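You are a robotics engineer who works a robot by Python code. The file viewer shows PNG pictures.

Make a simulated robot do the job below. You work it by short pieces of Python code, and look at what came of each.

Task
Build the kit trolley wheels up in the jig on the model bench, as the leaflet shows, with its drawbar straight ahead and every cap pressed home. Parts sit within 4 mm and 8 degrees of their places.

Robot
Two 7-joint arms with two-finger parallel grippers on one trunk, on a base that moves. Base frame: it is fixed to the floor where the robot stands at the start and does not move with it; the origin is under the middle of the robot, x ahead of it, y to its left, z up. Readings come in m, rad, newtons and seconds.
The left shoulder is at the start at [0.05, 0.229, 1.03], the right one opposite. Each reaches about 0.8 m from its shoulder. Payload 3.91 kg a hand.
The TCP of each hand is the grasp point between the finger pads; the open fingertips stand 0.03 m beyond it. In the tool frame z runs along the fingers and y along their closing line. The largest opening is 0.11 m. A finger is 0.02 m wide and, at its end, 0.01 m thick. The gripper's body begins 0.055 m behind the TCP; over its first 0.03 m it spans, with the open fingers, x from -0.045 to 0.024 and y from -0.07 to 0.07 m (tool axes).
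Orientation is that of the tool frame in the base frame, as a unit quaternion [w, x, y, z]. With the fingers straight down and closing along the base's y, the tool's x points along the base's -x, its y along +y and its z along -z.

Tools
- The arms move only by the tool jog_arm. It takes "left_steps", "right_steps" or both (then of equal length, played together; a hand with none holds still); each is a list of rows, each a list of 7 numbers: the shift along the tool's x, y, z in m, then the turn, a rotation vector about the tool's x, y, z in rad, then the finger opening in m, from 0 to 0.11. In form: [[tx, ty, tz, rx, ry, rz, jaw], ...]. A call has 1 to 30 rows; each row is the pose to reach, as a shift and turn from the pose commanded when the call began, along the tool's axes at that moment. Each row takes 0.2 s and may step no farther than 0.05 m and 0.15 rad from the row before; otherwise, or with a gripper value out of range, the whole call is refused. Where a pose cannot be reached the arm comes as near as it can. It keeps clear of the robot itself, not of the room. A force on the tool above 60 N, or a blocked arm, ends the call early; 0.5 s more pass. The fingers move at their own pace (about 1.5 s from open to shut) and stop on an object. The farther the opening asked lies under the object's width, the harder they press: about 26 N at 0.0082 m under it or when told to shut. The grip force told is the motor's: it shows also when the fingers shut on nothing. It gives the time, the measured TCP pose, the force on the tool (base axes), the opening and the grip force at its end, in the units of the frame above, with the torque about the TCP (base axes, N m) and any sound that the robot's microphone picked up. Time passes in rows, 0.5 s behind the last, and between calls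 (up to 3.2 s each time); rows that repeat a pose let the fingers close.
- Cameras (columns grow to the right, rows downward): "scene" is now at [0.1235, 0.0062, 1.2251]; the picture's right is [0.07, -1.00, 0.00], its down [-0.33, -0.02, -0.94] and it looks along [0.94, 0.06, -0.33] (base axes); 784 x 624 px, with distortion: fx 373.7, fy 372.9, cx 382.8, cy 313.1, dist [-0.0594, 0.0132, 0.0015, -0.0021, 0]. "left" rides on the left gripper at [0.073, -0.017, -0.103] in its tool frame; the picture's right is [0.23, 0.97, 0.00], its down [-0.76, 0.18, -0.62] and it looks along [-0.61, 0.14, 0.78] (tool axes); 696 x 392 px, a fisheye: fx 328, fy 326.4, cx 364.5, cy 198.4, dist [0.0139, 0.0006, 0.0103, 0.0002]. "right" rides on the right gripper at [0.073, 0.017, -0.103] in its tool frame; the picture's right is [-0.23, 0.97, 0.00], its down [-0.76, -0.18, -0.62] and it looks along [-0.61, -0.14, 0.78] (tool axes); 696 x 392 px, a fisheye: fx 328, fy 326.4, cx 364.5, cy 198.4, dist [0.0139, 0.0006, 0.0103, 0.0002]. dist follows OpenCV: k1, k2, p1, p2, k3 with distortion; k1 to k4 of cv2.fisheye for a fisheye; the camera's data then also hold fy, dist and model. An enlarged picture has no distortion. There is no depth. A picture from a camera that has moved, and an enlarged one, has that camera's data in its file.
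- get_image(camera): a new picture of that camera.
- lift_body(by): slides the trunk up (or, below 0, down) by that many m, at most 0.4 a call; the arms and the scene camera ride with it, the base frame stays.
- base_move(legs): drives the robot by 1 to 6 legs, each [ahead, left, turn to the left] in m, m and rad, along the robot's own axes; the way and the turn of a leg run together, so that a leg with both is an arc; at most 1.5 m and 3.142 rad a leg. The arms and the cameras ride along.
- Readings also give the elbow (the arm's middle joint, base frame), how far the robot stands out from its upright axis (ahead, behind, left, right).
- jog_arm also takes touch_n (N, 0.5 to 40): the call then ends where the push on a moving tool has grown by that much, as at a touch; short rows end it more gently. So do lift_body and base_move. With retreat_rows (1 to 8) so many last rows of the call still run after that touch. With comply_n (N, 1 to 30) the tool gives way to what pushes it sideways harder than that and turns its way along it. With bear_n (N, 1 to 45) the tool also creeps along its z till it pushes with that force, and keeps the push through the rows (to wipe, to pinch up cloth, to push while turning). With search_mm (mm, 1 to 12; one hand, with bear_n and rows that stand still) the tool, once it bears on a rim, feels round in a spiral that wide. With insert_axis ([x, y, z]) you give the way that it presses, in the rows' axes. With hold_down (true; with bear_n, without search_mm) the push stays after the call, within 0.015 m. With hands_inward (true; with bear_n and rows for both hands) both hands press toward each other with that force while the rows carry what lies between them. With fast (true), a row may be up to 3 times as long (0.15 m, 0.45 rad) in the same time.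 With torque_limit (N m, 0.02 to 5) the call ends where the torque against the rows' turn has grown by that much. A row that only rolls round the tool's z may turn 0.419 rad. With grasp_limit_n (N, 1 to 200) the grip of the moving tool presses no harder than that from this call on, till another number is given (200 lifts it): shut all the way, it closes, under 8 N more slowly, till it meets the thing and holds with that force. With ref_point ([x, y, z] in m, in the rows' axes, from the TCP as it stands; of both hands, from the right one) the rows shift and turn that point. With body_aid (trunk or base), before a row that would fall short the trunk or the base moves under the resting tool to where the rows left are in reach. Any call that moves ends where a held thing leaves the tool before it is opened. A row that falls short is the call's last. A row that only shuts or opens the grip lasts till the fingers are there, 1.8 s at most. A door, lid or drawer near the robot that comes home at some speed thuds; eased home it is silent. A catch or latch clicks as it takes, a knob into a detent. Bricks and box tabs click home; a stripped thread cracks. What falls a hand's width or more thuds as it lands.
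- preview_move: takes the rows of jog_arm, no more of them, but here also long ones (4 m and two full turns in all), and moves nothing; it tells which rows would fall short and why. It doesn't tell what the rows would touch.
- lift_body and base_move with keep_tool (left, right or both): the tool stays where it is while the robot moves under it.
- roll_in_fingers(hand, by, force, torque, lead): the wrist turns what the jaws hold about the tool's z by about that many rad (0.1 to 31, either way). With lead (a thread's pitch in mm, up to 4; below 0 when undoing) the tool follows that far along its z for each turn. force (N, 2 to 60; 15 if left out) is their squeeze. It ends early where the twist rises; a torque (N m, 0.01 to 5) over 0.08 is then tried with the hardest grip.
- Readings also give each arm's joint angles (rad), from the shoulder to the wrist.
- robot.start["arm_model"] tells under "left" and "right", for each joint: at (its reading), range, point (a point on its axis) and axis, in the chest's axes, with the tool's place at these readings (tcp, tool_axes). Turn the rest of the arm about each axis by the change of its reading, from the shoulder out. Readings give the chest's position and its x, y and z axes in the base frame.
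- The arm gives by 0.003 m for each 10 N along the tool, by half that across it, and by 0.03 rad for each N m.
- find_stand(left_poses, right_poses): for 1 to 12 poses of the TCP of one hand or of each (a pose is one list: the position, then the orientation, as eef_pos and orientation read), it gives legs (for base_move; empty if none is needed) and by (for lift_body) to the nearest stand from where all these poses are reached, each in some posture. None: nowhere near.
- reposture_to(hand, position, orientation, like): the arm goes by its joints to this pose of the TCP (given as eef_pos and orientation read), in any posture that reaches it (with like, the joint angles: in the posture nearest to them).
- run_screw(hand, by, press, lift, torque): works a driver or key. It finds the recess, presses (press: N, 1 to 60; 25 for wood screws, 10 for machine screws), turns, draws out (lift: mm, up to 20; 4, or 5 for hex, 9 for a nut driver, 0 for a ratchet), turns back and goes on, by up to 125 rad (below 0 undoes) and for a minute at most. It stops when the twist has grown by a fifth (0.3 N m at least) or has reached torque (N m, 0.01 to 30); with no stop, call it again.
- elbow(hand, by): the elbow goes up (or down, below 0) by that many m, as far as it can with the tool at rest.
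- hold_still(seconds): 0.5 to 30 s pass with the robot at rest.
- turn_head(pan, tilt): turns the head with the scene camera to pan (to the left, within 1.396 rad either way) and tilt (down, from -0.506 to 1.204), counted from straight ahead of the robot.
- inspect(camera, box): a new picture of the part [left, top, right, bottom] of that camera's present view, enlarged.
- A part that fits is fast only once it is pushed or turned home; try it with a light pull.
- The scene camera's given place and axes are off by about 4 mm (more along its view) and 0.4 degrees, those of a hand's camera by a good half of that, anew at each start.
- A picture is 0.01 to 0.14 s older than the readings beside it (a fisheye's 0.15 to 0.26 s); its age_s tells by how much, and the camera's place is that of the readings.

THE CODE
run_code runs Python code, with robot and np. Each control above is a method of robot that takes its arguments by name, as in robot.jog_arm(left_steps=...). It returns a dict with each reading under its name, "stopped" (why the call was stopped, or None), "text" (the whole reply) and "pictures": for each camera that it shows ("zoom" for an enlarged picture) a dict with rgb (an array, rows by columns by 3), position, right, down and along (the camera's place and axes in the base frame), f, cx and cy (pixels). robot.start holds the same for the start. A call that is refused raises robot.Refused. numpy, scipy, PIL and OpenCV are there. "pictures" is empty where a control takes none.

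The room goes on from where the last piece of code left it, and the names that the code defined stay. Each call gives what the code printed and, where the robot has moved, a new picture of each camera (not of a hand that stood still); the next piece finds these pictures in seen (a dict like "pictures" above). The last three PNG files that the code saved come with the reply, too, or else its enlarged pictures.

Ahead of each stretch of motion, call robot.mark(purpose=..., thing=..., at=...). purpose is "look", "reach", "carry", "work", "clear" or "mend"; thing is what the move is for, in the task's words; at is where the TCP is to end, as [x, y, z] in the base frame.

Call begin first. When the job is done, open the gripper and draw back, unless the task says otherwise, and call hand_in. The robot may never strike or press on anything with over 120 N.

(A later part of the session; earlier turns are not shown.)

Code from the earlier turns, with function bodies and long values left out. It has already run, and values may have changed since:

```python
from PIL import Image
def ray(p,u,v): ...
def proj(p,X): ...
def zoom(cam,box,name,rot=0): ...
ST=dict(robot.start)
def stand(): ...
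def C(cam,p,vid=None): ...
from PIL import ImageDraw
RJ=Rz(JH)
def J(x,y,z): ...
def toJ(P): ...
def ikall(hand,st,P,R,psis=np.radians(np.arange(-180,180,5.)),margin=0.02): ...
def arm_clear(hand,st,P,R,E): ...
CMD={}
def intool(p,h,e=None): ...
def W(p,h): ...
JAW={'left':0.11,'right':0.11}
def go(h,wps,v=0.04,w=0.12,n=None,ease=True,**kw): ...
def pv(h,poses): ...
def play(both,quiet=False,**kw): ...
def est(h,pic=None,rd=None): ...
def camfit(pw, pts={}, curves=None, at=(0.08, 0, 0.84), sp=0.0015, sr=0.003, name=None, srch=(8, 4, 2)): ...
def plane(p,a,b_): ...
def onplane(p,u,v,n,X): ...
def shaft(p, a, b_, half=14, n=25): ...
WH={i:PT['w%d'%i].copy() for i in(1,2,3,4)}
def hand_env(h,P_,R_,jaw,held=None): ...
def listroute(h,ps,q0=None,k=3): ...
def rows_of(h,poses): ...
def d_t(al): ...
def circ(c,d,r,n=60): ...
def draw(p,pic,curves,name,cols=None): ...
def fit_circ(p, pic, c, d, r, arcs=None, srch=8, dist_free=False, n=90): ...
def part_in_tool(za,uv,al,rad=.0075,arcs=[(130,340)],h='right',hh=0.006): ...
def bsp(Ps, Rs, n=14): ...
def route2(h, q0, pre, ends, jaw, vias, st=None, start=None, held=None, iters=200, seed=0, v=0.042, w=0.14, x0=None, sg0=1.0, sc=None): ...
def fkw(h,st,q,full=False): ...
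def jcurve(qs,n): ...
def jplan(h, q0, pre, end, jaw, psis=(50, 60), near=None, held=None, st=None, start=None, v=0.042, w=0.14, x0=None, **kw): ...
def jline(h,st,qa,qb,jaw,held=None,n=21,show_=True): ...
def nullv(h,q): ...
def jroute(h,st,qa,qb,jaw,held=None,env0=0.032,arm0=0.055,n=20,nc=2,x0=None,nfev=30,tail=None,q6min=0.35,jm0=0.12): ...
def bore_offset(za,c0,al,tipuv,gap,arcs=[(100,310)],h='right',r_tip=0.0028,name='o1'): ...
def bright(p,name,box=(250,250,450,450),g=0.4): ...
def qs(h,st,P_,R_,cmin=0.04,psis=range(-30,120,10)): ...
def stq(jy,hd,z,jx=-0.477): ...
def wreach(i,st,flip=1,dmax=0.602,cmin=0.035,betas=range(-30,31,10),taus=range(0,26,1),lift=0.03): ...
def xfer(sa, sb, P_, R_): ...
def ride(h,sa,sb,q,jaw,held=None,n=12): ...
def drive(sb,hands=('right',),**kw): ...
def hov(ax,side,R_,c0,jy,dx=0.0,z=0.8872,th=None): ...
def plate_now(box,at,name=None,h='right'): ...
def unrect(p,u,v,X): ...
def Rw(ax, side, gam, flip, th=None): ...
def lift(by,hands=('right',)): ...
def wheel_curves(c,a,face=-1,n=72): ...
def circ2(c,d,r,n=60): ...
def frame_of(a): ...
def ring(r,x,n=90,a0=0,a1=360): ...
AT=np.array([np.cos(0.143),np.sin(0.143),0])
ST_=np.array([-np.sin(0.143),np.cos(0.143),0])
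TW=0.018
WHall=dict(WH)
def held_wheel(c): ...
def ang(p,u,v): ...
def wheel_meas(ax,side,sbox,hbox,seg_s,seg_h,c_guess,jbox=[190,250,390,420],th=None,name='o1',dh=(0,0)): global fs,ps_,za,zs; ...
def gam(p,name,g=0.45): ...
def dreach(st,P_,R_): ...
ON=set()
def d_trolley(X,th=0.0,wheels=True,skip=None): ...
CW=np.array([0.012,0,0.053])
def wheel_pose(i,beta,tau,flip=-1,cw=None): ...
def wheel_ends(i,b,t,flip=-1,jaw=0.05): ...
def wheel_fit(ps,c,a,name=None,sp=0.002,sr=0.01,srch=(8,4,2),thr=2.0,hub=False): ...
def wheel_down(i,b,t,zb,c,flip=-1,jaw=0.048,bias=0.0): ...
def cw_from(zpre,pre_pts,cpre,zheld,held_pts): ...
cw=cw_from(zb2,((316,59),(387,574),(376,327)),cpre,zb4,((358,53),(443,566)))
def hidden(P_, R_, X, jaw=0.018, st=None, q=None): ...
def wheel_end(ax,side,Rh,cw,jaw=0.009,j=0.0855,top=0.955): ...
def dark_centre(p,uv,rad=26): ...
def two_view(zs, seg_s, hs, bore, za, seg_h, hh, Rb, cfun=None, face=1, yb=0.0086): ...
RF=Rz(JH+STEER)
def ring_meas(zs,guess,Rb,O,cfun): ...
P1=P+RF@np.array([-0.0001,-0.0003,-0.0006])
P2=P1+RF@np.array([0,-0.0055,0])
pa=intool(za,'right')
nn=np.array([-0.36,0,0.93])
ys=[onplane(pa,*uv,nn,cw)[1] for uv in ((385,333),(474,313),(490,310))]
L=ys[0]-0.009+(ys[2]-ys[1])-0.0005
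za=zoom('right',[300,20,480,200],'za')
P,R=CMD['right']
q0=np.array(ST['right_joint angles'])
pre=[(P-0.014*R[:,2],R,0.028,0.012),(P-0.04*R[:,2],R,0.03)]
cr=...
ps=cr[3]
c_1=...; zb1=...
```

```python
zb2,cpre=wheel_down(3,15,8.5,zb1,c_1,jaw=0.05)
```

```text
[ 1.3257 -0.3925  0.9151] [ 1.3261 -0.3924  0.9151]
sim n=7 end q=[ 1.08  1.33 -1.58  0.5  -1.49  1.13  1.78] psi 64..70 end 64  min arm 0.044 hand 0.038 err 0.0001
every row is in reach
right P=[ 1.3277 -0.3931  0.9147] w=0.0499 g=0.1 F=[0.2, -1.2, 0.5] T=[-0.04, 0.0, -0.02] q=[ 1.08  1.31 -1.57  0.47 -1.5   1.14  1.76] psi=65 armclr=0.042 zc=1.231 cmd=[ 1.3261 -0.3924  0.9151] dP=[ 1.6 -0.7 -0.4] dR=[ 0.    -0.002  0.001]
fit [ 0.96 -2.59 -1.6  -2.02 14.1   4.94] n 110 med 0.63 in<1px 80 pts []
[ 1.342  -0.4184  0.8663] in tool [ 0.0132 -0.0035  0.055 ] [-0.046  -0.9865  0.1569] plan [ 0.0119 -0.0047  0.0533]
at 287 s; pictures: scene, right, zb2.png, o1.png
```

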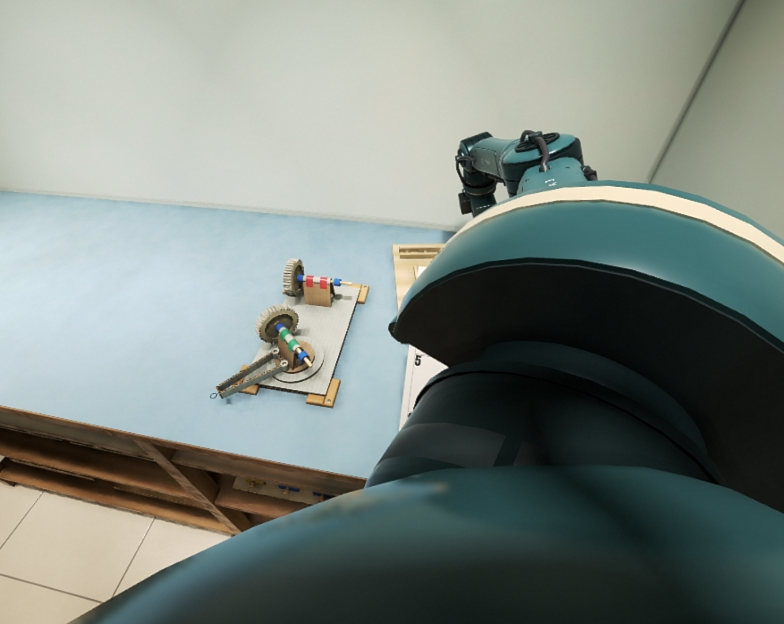

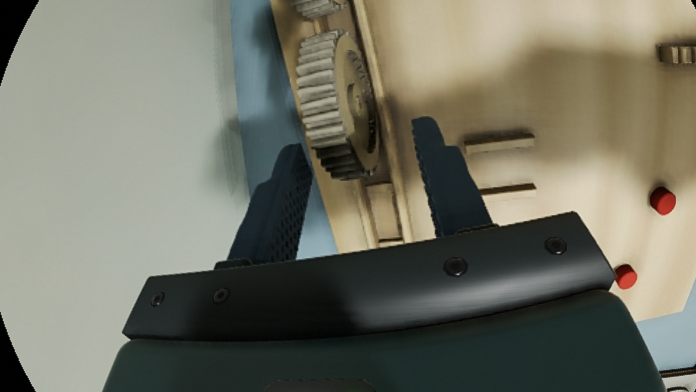

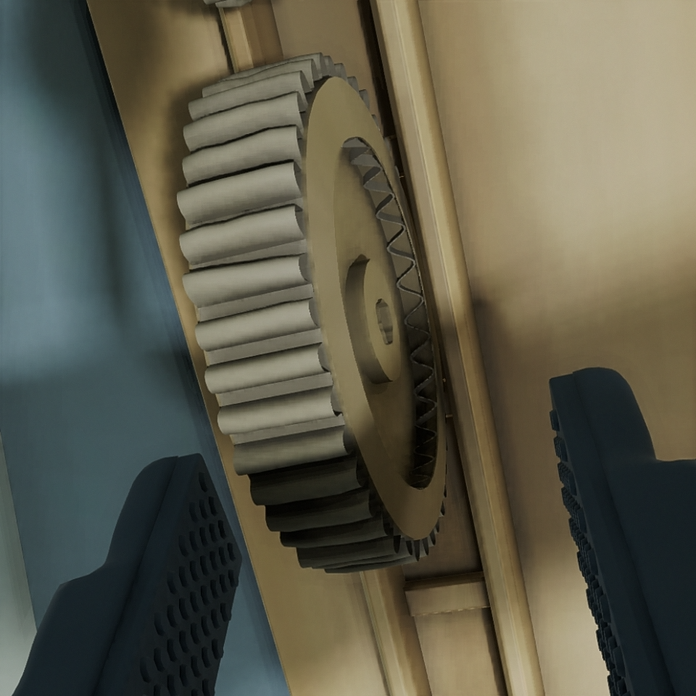

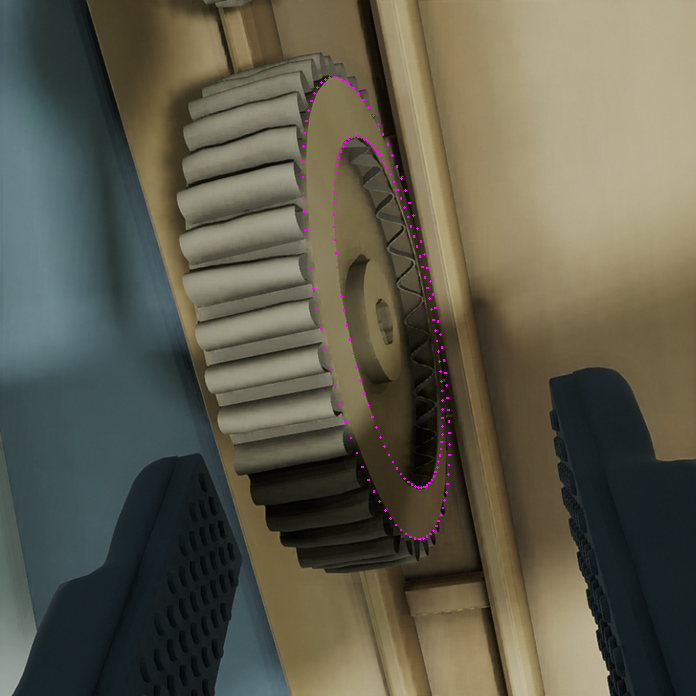

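```python
pw2=W(zb2,'right'); c2,a2=wheel_fit([pw2],np.array([1.3415,-0.4182,0.8668]),AT,srch=(4,3,2),sr=0.003); Pe,Re=est('right',zb2); cpre=(c2-Pe)@Re; print(cpre,a2@Re)
P,R=CMD['right']; P=P-0.5*(cpre[1]+0.0047)*AT
r=play({'right':[(P,R,0.035)]+[(P,R,0.009)]*4})
if ST['right_width']>0.016 and ST['right_grasp_force']>15 and np.linalg.norm(ST['right_force'])<6 and np.linalg.norm(ST['right_ft_torque'])<0.35:
    robot.mark(purpose='carry',thing='wheel onto the rear axle, right end',at=[float(x) for x in hov('R',-1,Rw('R',-1,-0.26,-1),CW,0.049)])
    r=go('right',[(P+[0,0,0.012],R,None,0.005),(P+[0,0,0.024]-0.002*AT,R,None,0.007)],touch_n=8)
zb4=zoom('right',[270,20,430,220],'zb4'); zc=zoom('right',[345,75,405,125],'zc'); gam(zc,'o2')
```

```text
fit [ 0.69 -0.22 -0.22  0.07 -0.48 -2.78] n 129 med 0.38 in<1px 113 pts []
[ 0.0133 -0.0038  0.0548] [-0.0348 -0.9888  0.1449]
right P=[ 1.3257 -0.3914  0.9156] w=0.0181 g=25.0 F=[2.9, 1.1, 2.3] T=[0.03, -0.09, 0.02] q=[ 1.08  1.32 -1.57  0.5  -1.5   1.13  1.78] psi=66 armclr=0.043 zc=1.231 cmd=[ 1.3256 -0.3925  0.9151] dP=[0.1 1.1 0.5] dR=[ 0.    -0.004  0.002]
right P=[ 1.3229 -0.3909  0.9395] w=0.0181 g=25.2 F=[0.0, 0.3, -0.1] T=[-0.02, 0.0, 0.01] q=[ 1.15  1.39 -1.56  0.61 -1.58  1.19  1.83] psi=67 armclr=0.057 zc=1.231 cmd=[ 1.3236 -0.3928  0.9391] dP=[-0.7  1.9  0.4] dR=[ 0.    -0.002  0.001]
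at 291 s; pictures: scene, right, zb4.png, zc.png, o2.png
```

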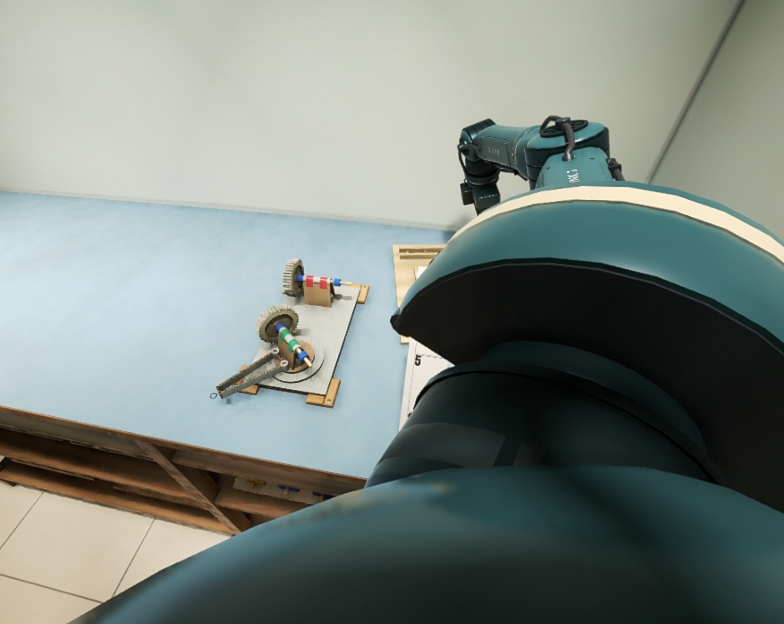

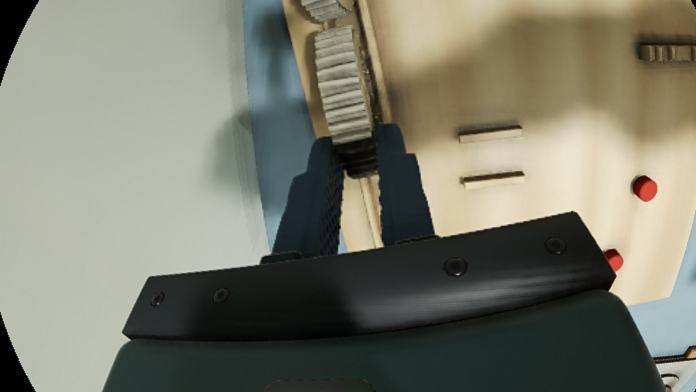

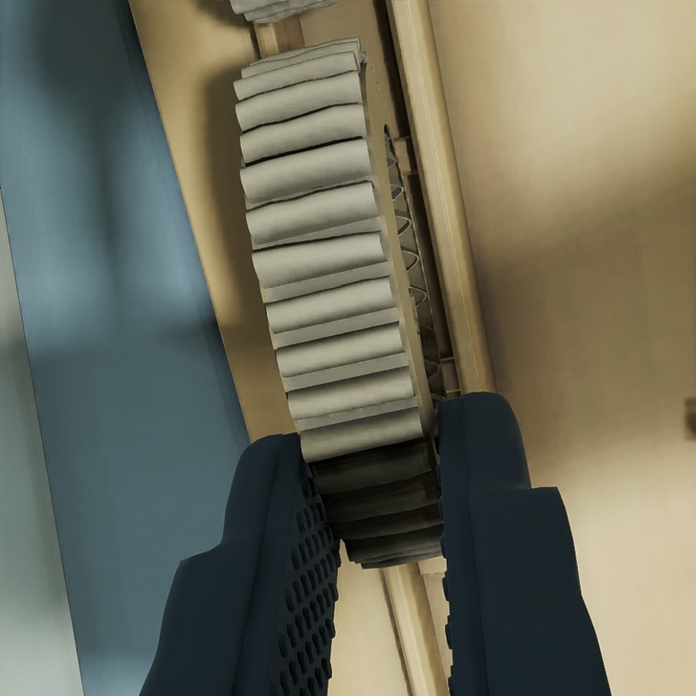

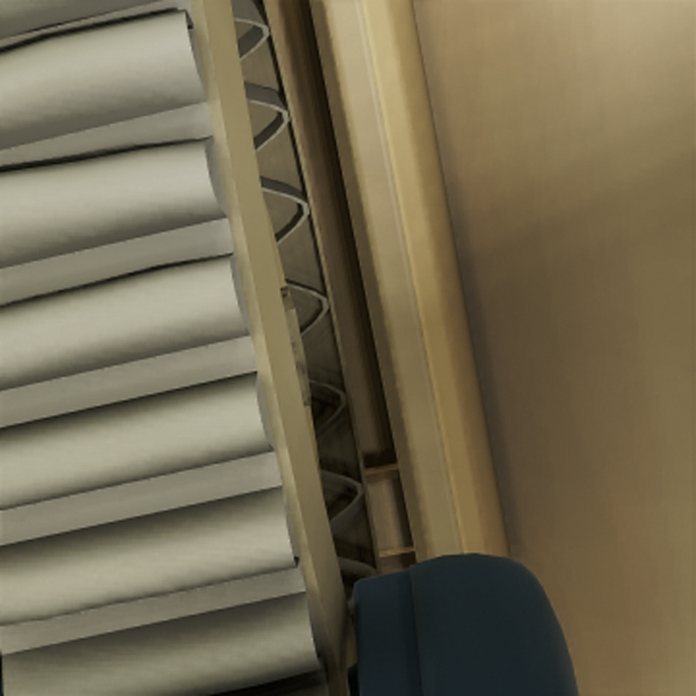

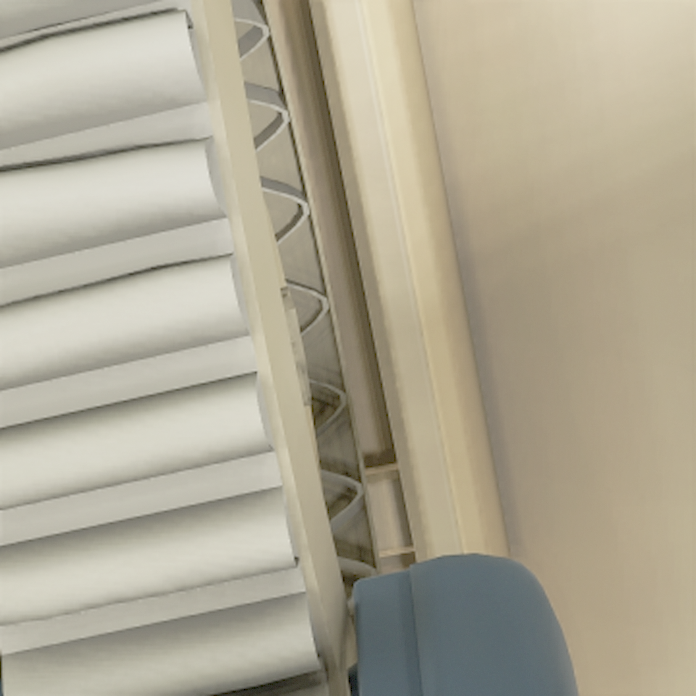

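```python
cw=cw_from(zb2,((320,53),(399,565),(385,323)),cpre,zb4,((358,38),(443,557))); print(cw)
o=intool(zc,'right')['position']; a_=ang(intool(zc,'right'),298,346); dd=np.hypot(cw[0]-o[0],cw[2]-o[2]); cw=np.array([o[0]+dd*np.sin(a_),0,o[2]+dd*np.cos(a_)]); print('by slit',a_,cw)
WH.pop(3,None); held=held_wheel(cw)
fs=camfit(C('scene',zoom('scene',[190,250,390,420],'zj'))); zs=zoom('scene',[270,245,360,315],'zs'); ps_=fs(C('scene',zs))
a,b=shaft(ps_,(635,344),(690,350),half=19); print('right shaft',[toJ(onplane(ps_,*x,RJ[:,0],J(0.1598,0,0))) for x in (a,b,(719,353))])
Rh=Rw('R',-1,np.radians(-12),-1)
P,R=CMD['right']; q0=np.array(ST['right_joint angles'])
pre=[(P+[-0.008,0.008,0.008],R,0.009)]
def wheel_end(ax,side,Rh,cw,jaw=0.009,j=0.0855,z=0.888,out=0.02):
    return ([(hov(ax,side,Rh,cw,j+out,z=z+0.018),Rh,jaw),(hov(ax,side,Rh,cw,j+0.009,z=z+0.0003),Rh,jaw,0.01),(hov(ax,side,Rh,cw,j,z=z),Rh,jaw,0.003)],[(hov(ax,side,Rh,cw,0.065),Rh,jaw),(hov(ax,side,Rh,cw,0.049),Rh,jaw)],(ax,side))
cr=jplan('right',q0,pre,wheel_end('R',-1,Rh,cw,j=0.090,z=0.8886),0.009,psis=(75,),near=np.array([1.5,1.2,-1.9,1.2,-1.2,1.2,1.]),held=held,nfev=25)
listroute('right',cr[3],k=2); print(np.round([hand_env('right',*p,held) for p in cr[3]],3))
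```

```text
pre [-0.1327 -0.5964 -0.3651] ring dir -0.3632 d 0.1689 (by tread 0.1667) held [-0.1292 -0.5968] d 0.1676
[0.0137 0.     0.0536]
by slit -0.36056960320006093 [0.0142 0.     0.0537]
fit [-2.05 -0.84  1.92  2.41  1.7   1.2 ] n 250 med 0.06 in<1px 232 pts []
shaft width [26.2 26.  26.2] scatter 0.09
right shaft [array([ 0.1598, -0.0529,  0.8885]), array([ 0.1598, -0.0658,  0.8887]), array([ 0.1598, -0.0725,  0.8879])]
jroute cost 0.34 env 0.023 arm 0.061 len 0.31 qend [ 1.25  1.42 -1.47  1.4  -1.39  1.44  1.13]
   ('R', -1) 75 score 19.5 n=19 arm=0.051 armend=0.051 env=0.032 err=0.0 jm=0.478 jmend=0.573 dq=0.134 psi=83.958 q=[ 1.263  1.221 -1.478  1.218 -1.407  1.434  1.138] q4=0.743 q6=1.403
0 [ 1.313 -0.382  0.949] z [ 0.17 -0.23 -0.96] q [ 1.18  1.45 -1.56  0.74 -1.62  1.23  1.89] psi 71 arm 0.062 env 0.054
2 [ 1.276 -0.344  0.97 ] z [ 0.04 -0.17 -0.98] q [ 1.25  1.49 -1.51  0.9  -1.6   1.41  1.76] psi 77 arm 0.069 env 0.082
4 [ 1.245 -0.304  0.977] z [-0.05 -0.13 -0.99] q [ 1.28  1.49 -1.49  1.   -1.55  1.5   1.62] psi 80 arm 0.070 env 0.107
6 [ 1.216 -0.262  0.974] z [-0.11 -0.09 -0.99] q [ 1.28  1.46 -1.48  1.08 -1.5   1.53  1.48] psi 81 arm 0.068 env 0.104
8 [ 1.186 -0.221  0.966] z [-0.16 -0.06 -0.99] q [ 1.27  1.43 -1.48  1.17 -1.45  1.52  1.35] psi 81 arm 0.066 env 0.099
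10 [ 1.151 -0.184  0.961] z [-0.19 -0.02 -0.98] q [ 1.26  1.41 -1.48  1.28 -1.4   1.48  1.22] psi 82 arm 0.064 env 0.062
12 [ 1.121 -0.159  0.959] z [-0.21  0.01 -0.98] q [ 1.25  1.41 -1.47  1.4  -1.39  1.43  1.12] psi 82 arm 0.064 env 0.045
14 [ 1.121 -0.149  0.944] z [-0.21  0.01 -0.98] q [ 1.23  1.37 -1.49  1.36 -1.39  1.4   1.12] psi 81 arm 0.059 env 0.028
16 [ 1.122 -0.144  0.944] z [-0.21  0.01 -0.98] q [ 1.24  1.36 -1.48  1.34 -1.39  1.41  1.12] psi 81 arm 0.058 env 0.026
18 [ 1.122 -0.141  0.944] z [-0.21  0.01 -0.98] q [ 1.24  1.35 -1.48  1.34 -1.39  1.41  1.13] psi 82 arm 0.058 env 0.024
18 [ 1.122 -0.141  0.944] z [-0.21  0.01 -0.98] q [ 1.24  1.35 -1.48  1.34 -1.39  1.41  1.13] psi 82 arm 0.058 env 0.024
[0.017 0.03  0.044 0.046 0.051 0.046 0.043 0.038 0.037 0.032 0.033 0.033 0.029 0.023 0.017 0.017 0.017 0.017 0.017]
at 291 s; pictures: zj.png, zs.png
```

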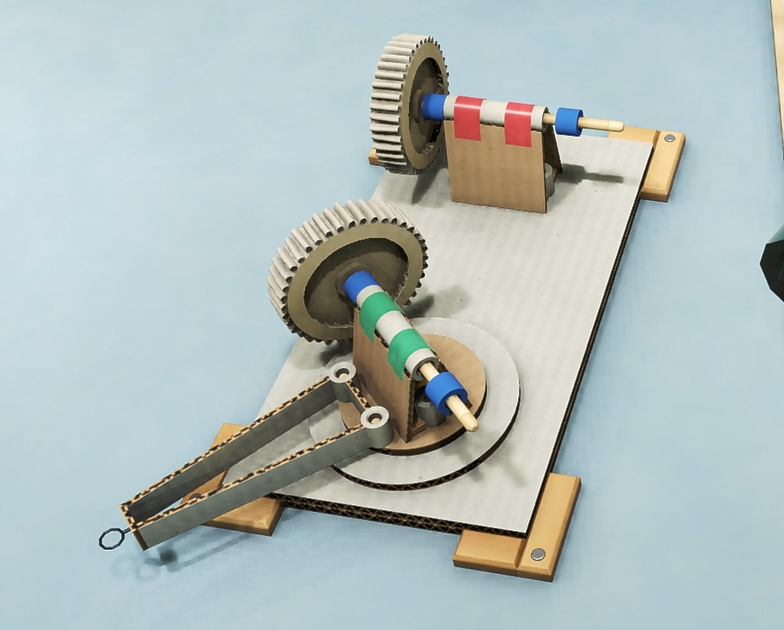

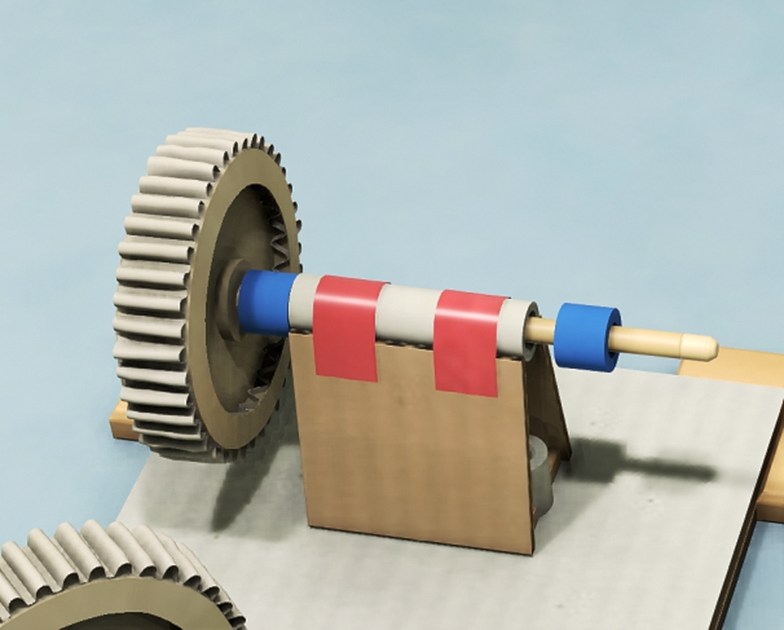

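```python
pv('right',cr[3]); r=play({'right':cr[3]})
zj=zoom('scene',[190,250,390,420],'zj'); zs=zoom('scene',[320,255,390,315],'zs'); za=zoom('right',[230,20,410,200],'za')
```

```text
every row is in reach
right P=[ 1.1218 -0.1385  0.9433] w=0.0181 g=24.9 F=[0.3, -0.2, -0.5] T=[0.01, 0.01, 0.01] q=[ 1.24  1.33 -1.5   1.31 -1.39  1.4   1.11] psi=81 armclr=0.062 zc=1.237 cmd=[ 1.122  -0.1407  0.9441] dP=[-0.2  2.2 -0.8] dR=[-0.001  0.003  0.001]
at 295 s; pictures: scene, right, zj.png, zs.png, za.png
```

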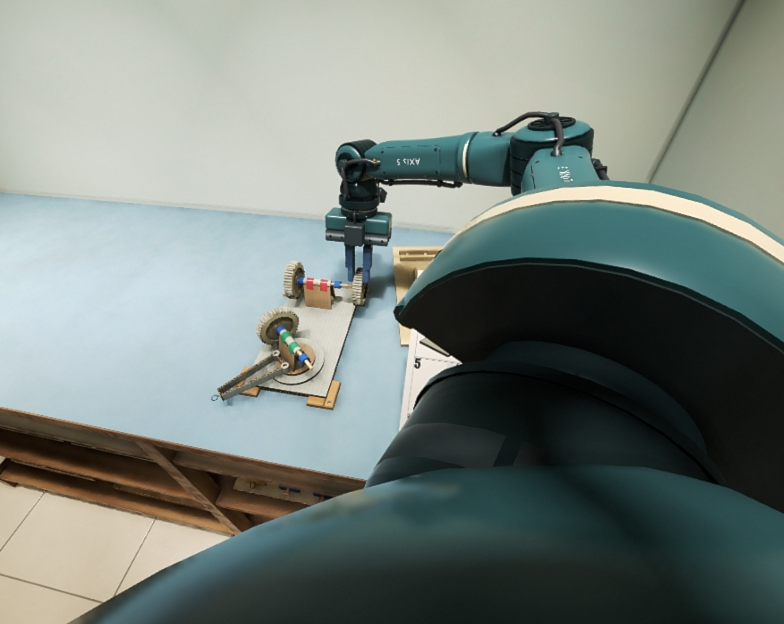

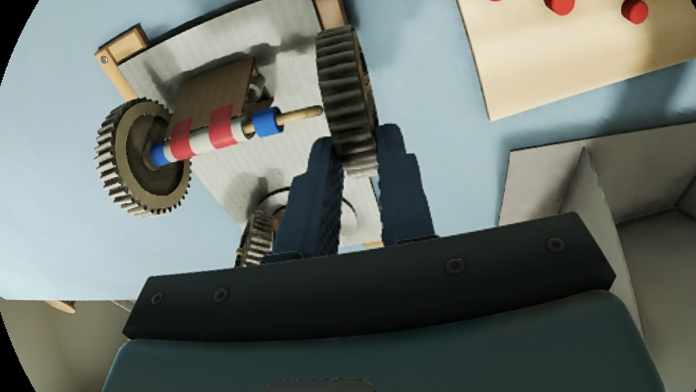

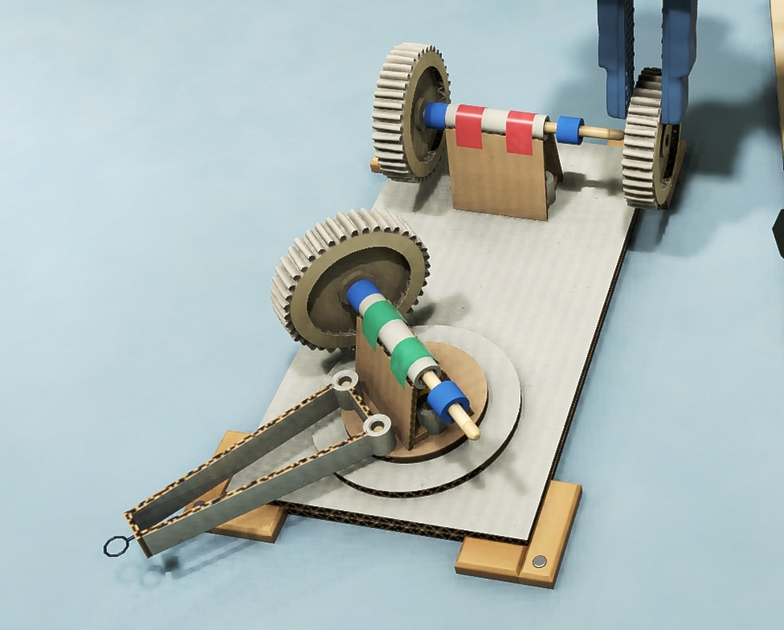

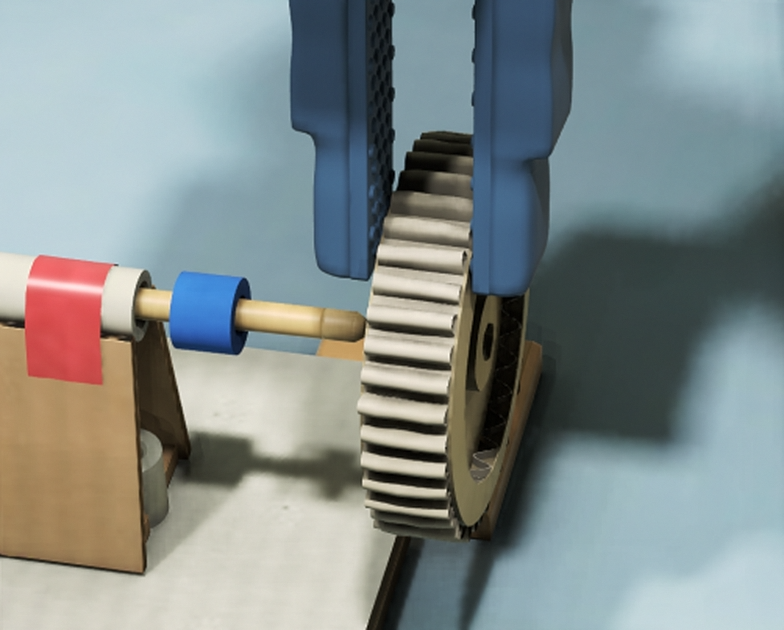

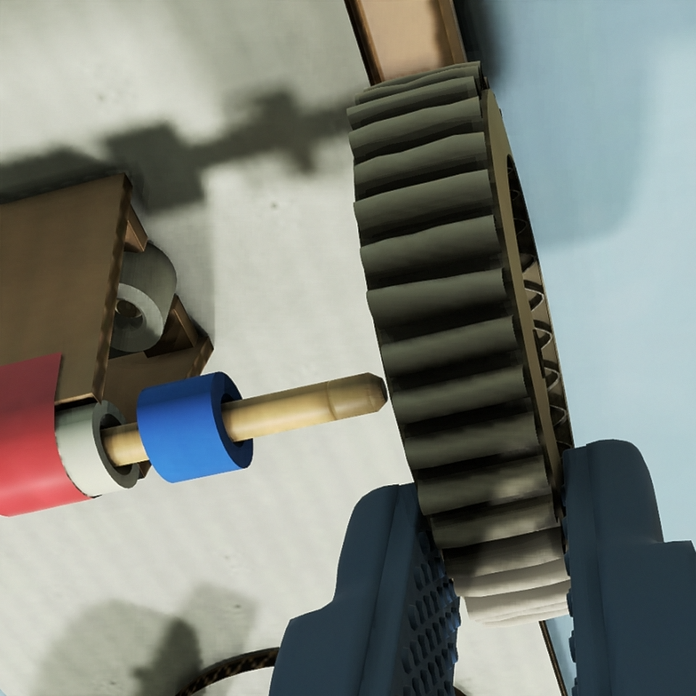

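```python
src='''
def two_view(zs,seg_s,hs,bore,za,seg_h,hh,Rb,cfun=None,face_s=1,y_at=None,yb=0.0086):
    # offset of the axle from the bore's axis at tool y=y_at, in the axle's frame; face_s: the face (tool y) that the head camera sees
    ps_=(cfun or (lambda p:p))(C('scene',zs)); Pe,Re=est('right',za); pa=W(za,'right'); y_at=yb if y_at is None else y_at
    fc=Pe+Re@(cw+[0,y_at,0]); fb=Pe+Re@(cw+[0,face_s*yb,0])
    a,b=shaft(zs,*seg_s,half=hs); n,d=plane(ps_,a,b); o,dr=ray(ps_,*bore); Xb=o+dr*((fb-o)@dr)+(fc-fb); N=[n@Rb]; E=[d-n@Xb]
    im=Image.fromarray(np.clip(255*(zs['rgb']/255.)**0.6,0,255).astype(np.uint8)); D=ImageDraw.Draw(im); D.line([*(a+3*(a-b)),*(b+3*(b-a))],fill=(255,0,255))
    for u,v in (bore,proj(ps_,Xb)[0]): D.ellipse([u-2,v-2,u+2,v+2],outline=(0,255,0))
    im.save('o1.png')
    a,b=shaft(za,*seg_h,half=hh); n,d=plane(pa,a,b); N.append(n@Rb); E.append(d-n@fc)
    im=Image.fromarray(np.clip(255*(za['rgb']/255.)**0.6,0,255).astype(np.uint8)); D=ImageDraw.Draw(im); D.line([*(a+2*(a-b)),*(b+3*(b-a))],fill=(255,0,255)); u,v=proj(pa,fc)[0]; D.ellipse([u-3,v-3,u+3,v+3],outline=(0,255,0)); im.save('o2.png')
    N=np.array(N); off=np.linalg.solve(N[:,[0,2]],E); print('normals',np.round(N,3).tolist(),'dist',np.round(np.array(E)*1000,2),'move dx,dz',np.round(off*1000,2),'wheel axis',Re[:,1]@Rb); return off
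'''
exec(src)
fs=camfit(C('scene',zj)); bore=dark_centre(zs,(488,342),24); print(bore)
ty=onplane(intool(za,'right'),381,390,np.array([-0.36,0,0.93]),cw)[1]; print('tip y',ty)
off=two_view(zs,((255,316),(350,325)),24,(488,342),za,((250,418),(360,396)),32,RJ,fs,1,ty)
Image.fromarray(np.clip(255*(zs['rgb']/255.)**0.5,0,255).astype(np.uint8)).crop((440,290,540,400)).resize((700,770),Image.BICUBIC).save('o3.png')
```

```text
fit [-1.85 -0.56  0.74  6.17  7.65  3.15] n 247 med 0.10 in<1px 219 pts []
bore px 264 levels 11 57
[487.7121 341.1098]
tip y -0.01629190007787186
shaft width [30.5 30.2 31.2] scatter 0.09
shaft width [40.  40.  40.5] scatter 0.08
normals [[-0.668, -0.014, -0.744], [-0.839, 0.01, 0.544]] dist [0.1  0.06] move dx,dz [-0.1  -0.04] wheel axis [ 0.0011 -1.      0.002 ]
at 295 s; pictures: o1.png, o2.png, o3.png
```

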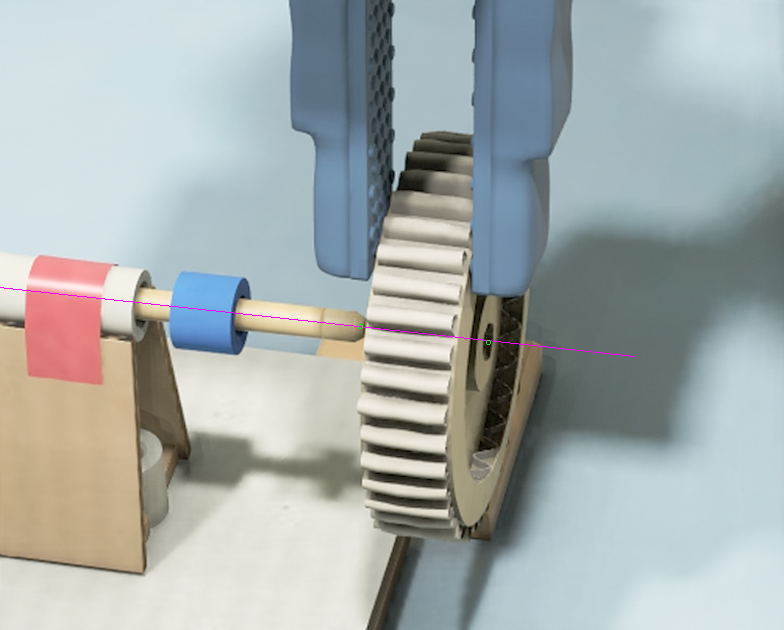

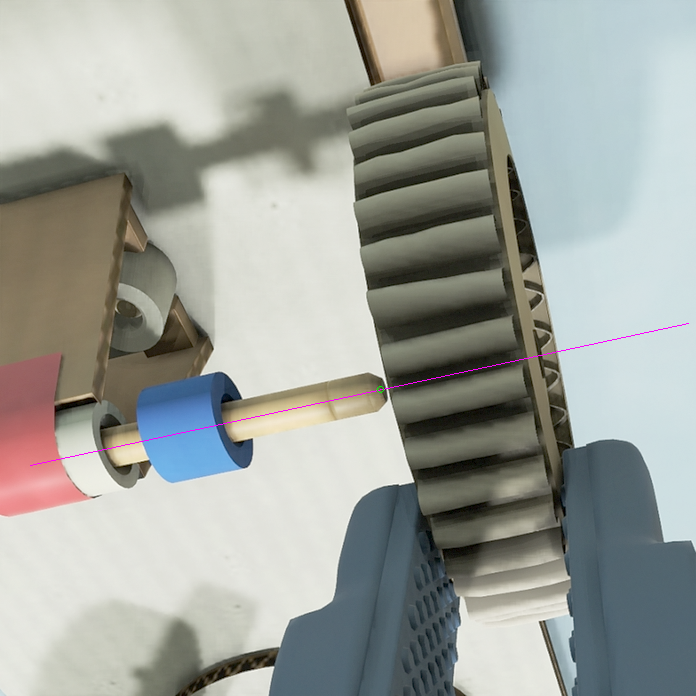

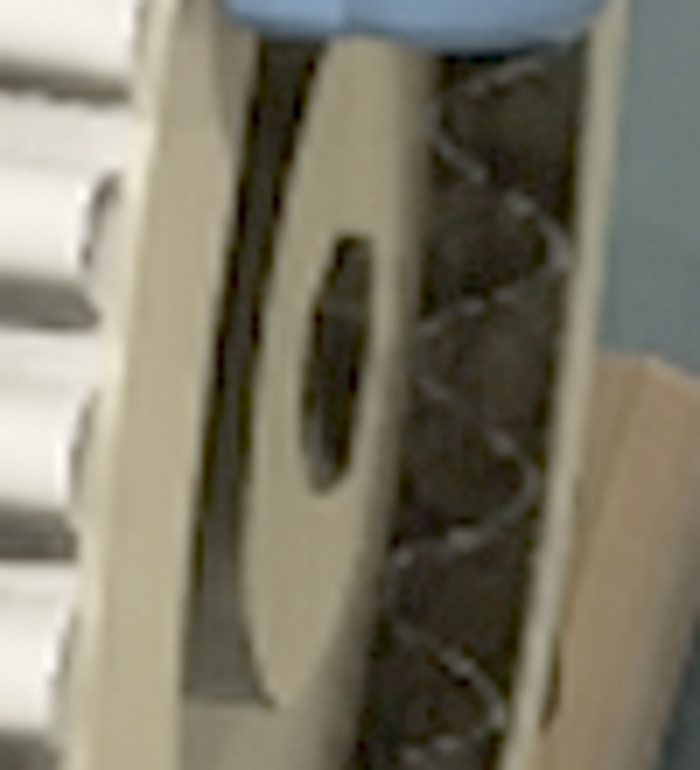

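```python
P,R=CMD['right']
r=go('right',[(P+RJ@np.array([-0.0001,0.006,0]),R,None,0.003),(P+RJ@np.array([-0.0001,0.0135,-0.0001]),R,None,0.0015)])
zs=zoom('scene',[280,245,380,315],'zs'); za=zoom('right',[230,20,410,200],'za')
```

```text
right P=[ 1.1227 -0.1269  0.9442] w=0.0181 g=24.8 F=[0.1, -0.3, -0.6] T=[-0.02, 0.02, 0.01] q=[ 1.24  1.3  -1.49  1.28 -1.39  1.41  1.12] psi=82 armclr=0.061 zc=1.237 cmd=[ 1.1228 -0.1272  0.944 ] dP=[-0.1  0.3  0.2] dR=[-0.001  0.003  0.001]
at 298 s; pictures: scene, right, zs.png, za.png
```

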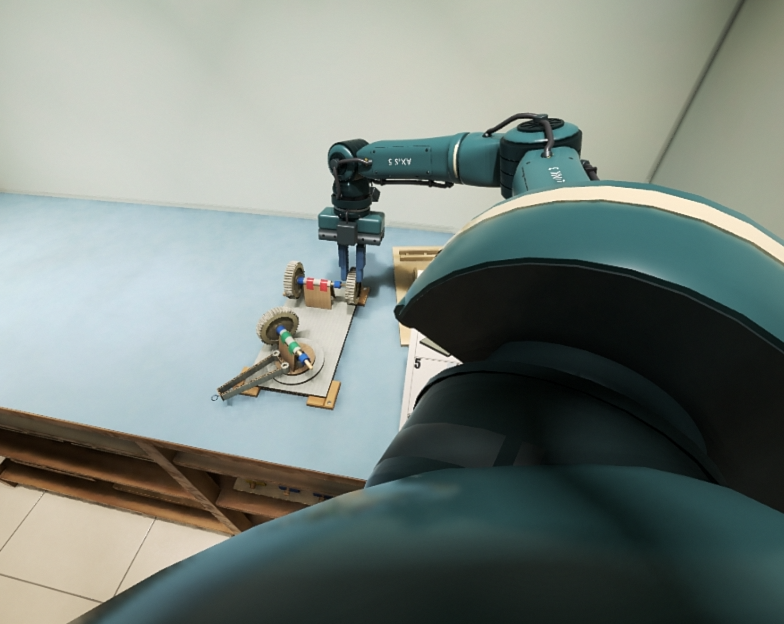

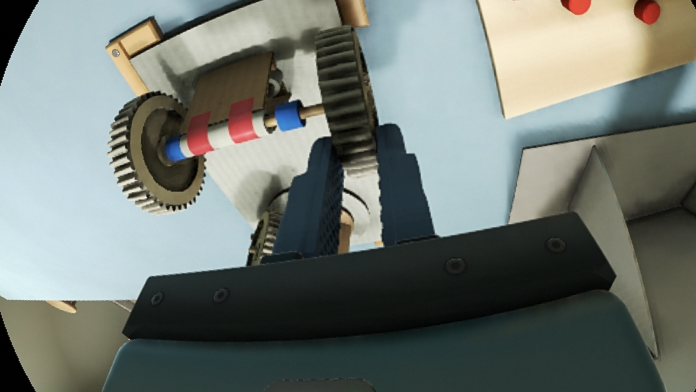

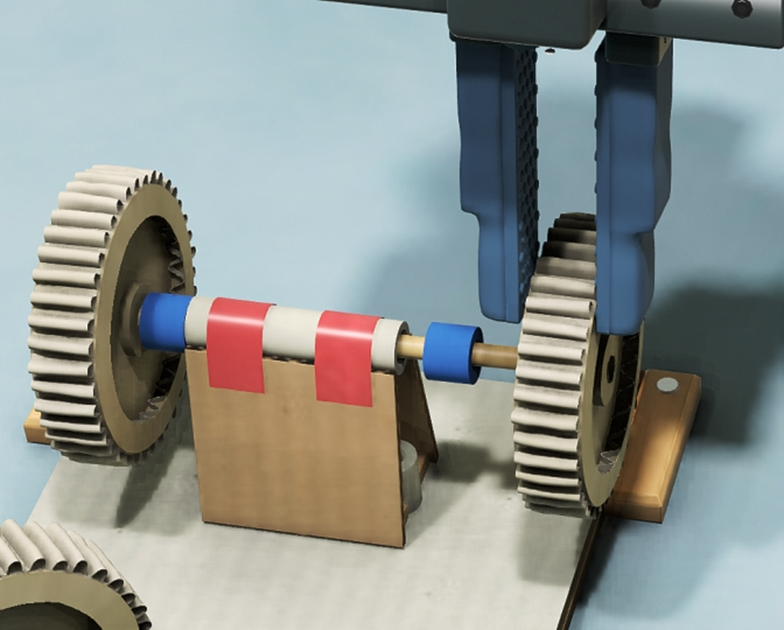

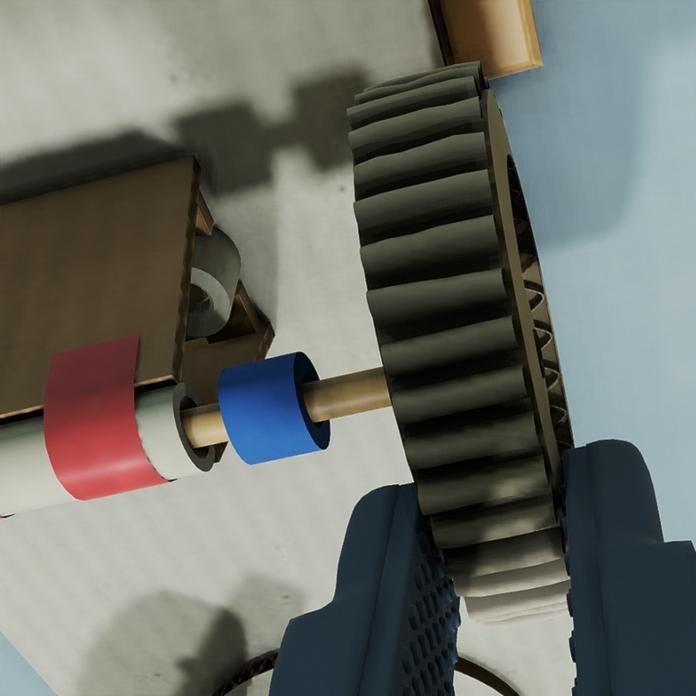

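```python
pa=intool(za,'right'); ys=[onplane(pa,*uv,nn,cw)[1] for uv in ((196,428),(312,402))]; print(ys)
L=-ys[0]-0.021-0.0006; print(L)
P,R=CMD['right']
r=go('right',[(P+RJ@np.array([0,L-0.008,-0.0004]),R,None,0.003),(P+RJ@np.array([0,L,-0.0006]),R,None,0.0018)],touch_n=3)
zs=zoom('scene',[270,245,370,315],'zs'); za=zoom('right',[230,20,410,200],'za')
```

```text
[np.float64(-0.04650322546067697), np.float64(-0.027296425258208017)]
0.02490322546067697
right P=[ 1.1236 -0.102   0.9429] w=0.0181 g=25.4 F=[0.2, -0.6, -0.1] T=[0.0, 0.0, 0.0] q=[ 1.25  1.22 -1.48  1.21 -1.4   1.42  1.13] psi=84 armclr=0.053 zc=1.237 cmd=[ 1.1245 -0.1024  0.9434] dP=[-0.9  0.4 -0.5] dR=[-0.001  0.003  0.001]
at 301 s; pictures: scene, right, zs.png, za.png
```

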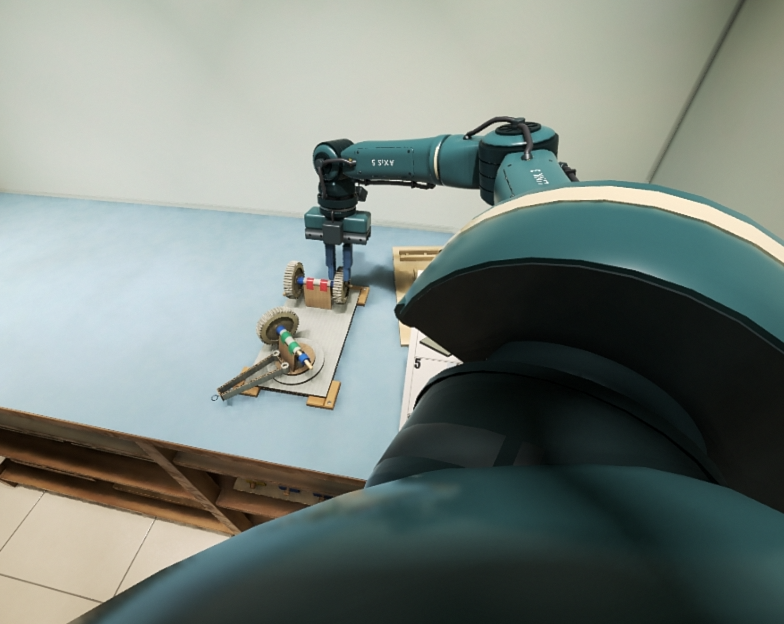

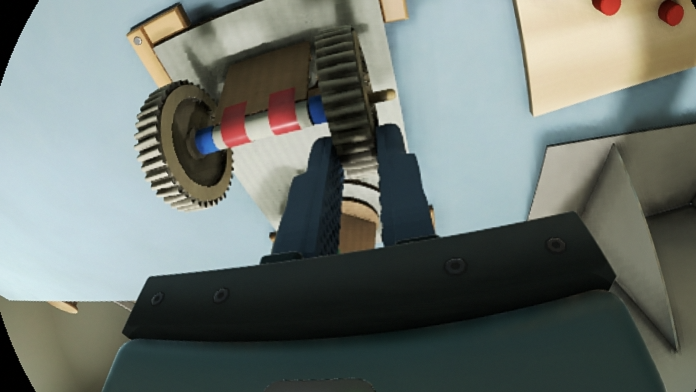

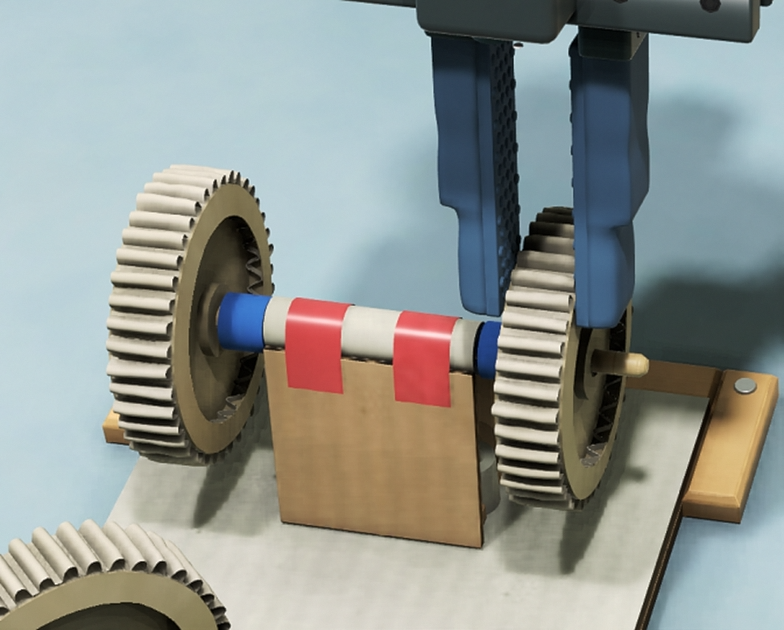

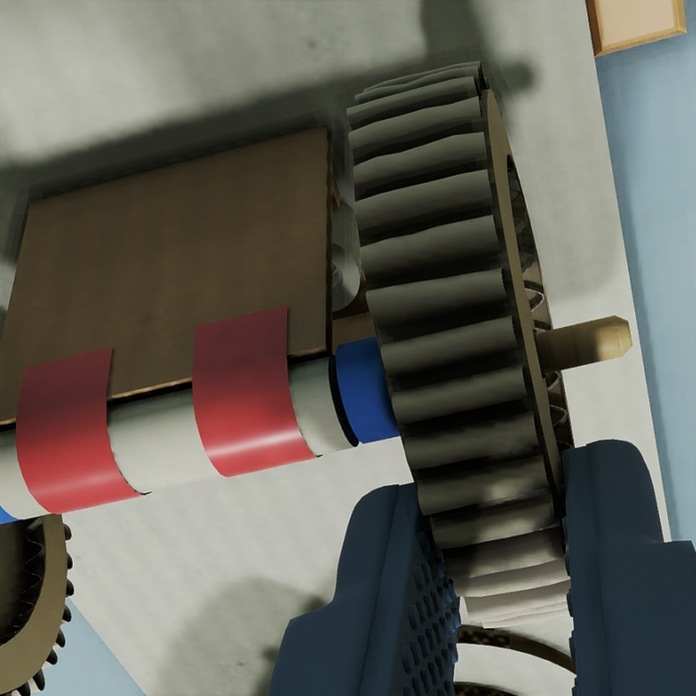

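```python
ON.add(('R',-1)); WH[4]=np.array([1.3535,-0.5025,0.8678])-TW/2*AT; print(WH[4],WHall[4])
st=stand()
for z in (1.237,1.21,1.19,1.17):
    for b in (20,25,30):
        s=''
        for t in (8,9,10,11):
            P_,R_=wheel_pose(4,np.radians(b),np.radians(t)); s_=(*st[:3],z); Q,E,PS,d=ikall('right',s_,P_,R_,psis=np.radians([20,40,60]),margin=0.05)
            cl={round(np.degrees(p)):round(1000*arm_clear('right',s_,P_,R_,e)) for p,e in zip(PS,E)}; s+='  t%d d=%.3f %s'%(t,d,cl)
        print(z,b,s)
P,R=CMD['right']
for t in (12.5,11.5,10.5):
    P_,R_=wheel_pose(4,np.radians(25),np.radians(t)); print(t,dreach(st,P_,R_)); pv('right',[(P+[0,0,0.06],R,0.03),(P_+[-0.02,0,0.07],R_,0.05),(P_,R_,0.05)])
```

```text
[ 1.3446 -0.5038  0.8678] [ 1.3466 -0.504   0.8678]
1.237 20   t8 d=0.621 {}  t9 d=0.617 {}  t10 d=0.613 {}  t11 d=0.609 {20: 42, 40: 39, 60: 33}
1.237 25   t8 d=0.620 {}  t9 d=0.616 {}  t10 d=0.612 {}  t11 d=0.608 {20: 43, 40: 38, 60: 31}
1.237 30   t8 d=0.620 {}  t9 d=0.616 {}  t10 d=0.612 {}  t11 d=0.609 {20: 35, 40: 31, 60: 25}
1.21 20   t8 d=0.615 {}  t9 d=0.611 {20: 15, 40: 14, 60: 12}  t10 d=0.607 {40: 30, 60: 23}  t11 d=0.603 {40: 38, 60: 28}
1.21 25   t8 d=0.613 {}  t9 d=0.609 {40: 20, 60: 15}  t10 d=0.606 {40: 30, 60: 21}  t11 d=0.602 {40: 37, 60: 26}
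1.21 30   t8 d=0.613 {}  t9 d=0.609 {40: 16, 60: 11}  t10 d=0.606 {40: 26, 60: 17}  t11 d=0.602 {40: 32, 60: 21}
1.19 20   t8 d=0.612 {}  t9 d=0.607 {40: 18, 60: 11}  t10 d=0.603 {40: 27, 60: 16}  t11 d=0.599 {60: 20}
1.19 25   t8 d=0.609 {40: 8, 60: 3}  t9 d=0.606 {40: 19, 60: 10}  t10 d=0.602 {40: 26, 60: 15}  t11 d=0.598 {60: 18}
1.19 30   t8 d=0.609 {40: 6, 60: 1}  t9 d=0.605 {40: 16, 60: 7}  t10 d=0.601 {40: 22, 60: 11}  t11 d=0.598 {40: 28, 60: 14}
1.17 20   t8 d=0.609 {40: 4, 60: -3}  t9 d=0.604 {60: 4}  t10 d=0.600 {60: 8}  t11 d=0.596 {60: 11, 20: 34, 40: 25}
1.17 25   t8 d=0.606 {40: 6, 60: -2}  t9 d=0.602 {60: 3}  t10 d=0.598 {60: 6}  t11 d=0.594 {60: 9}
1.17 30   t8 d=0.605 {40: 4, 60: -5}  t9 d=0.601 {60: -1}  t10 d=0.598 {60: 3}  t11 d=0.594 {60: 5}
12.5 0.6026470543347248
every row is in reach
11.5 0.6063533881003267
every row is in reach
10.5 0.6101008840968983
every row is in reach
at 301 s; pictures: scene
```

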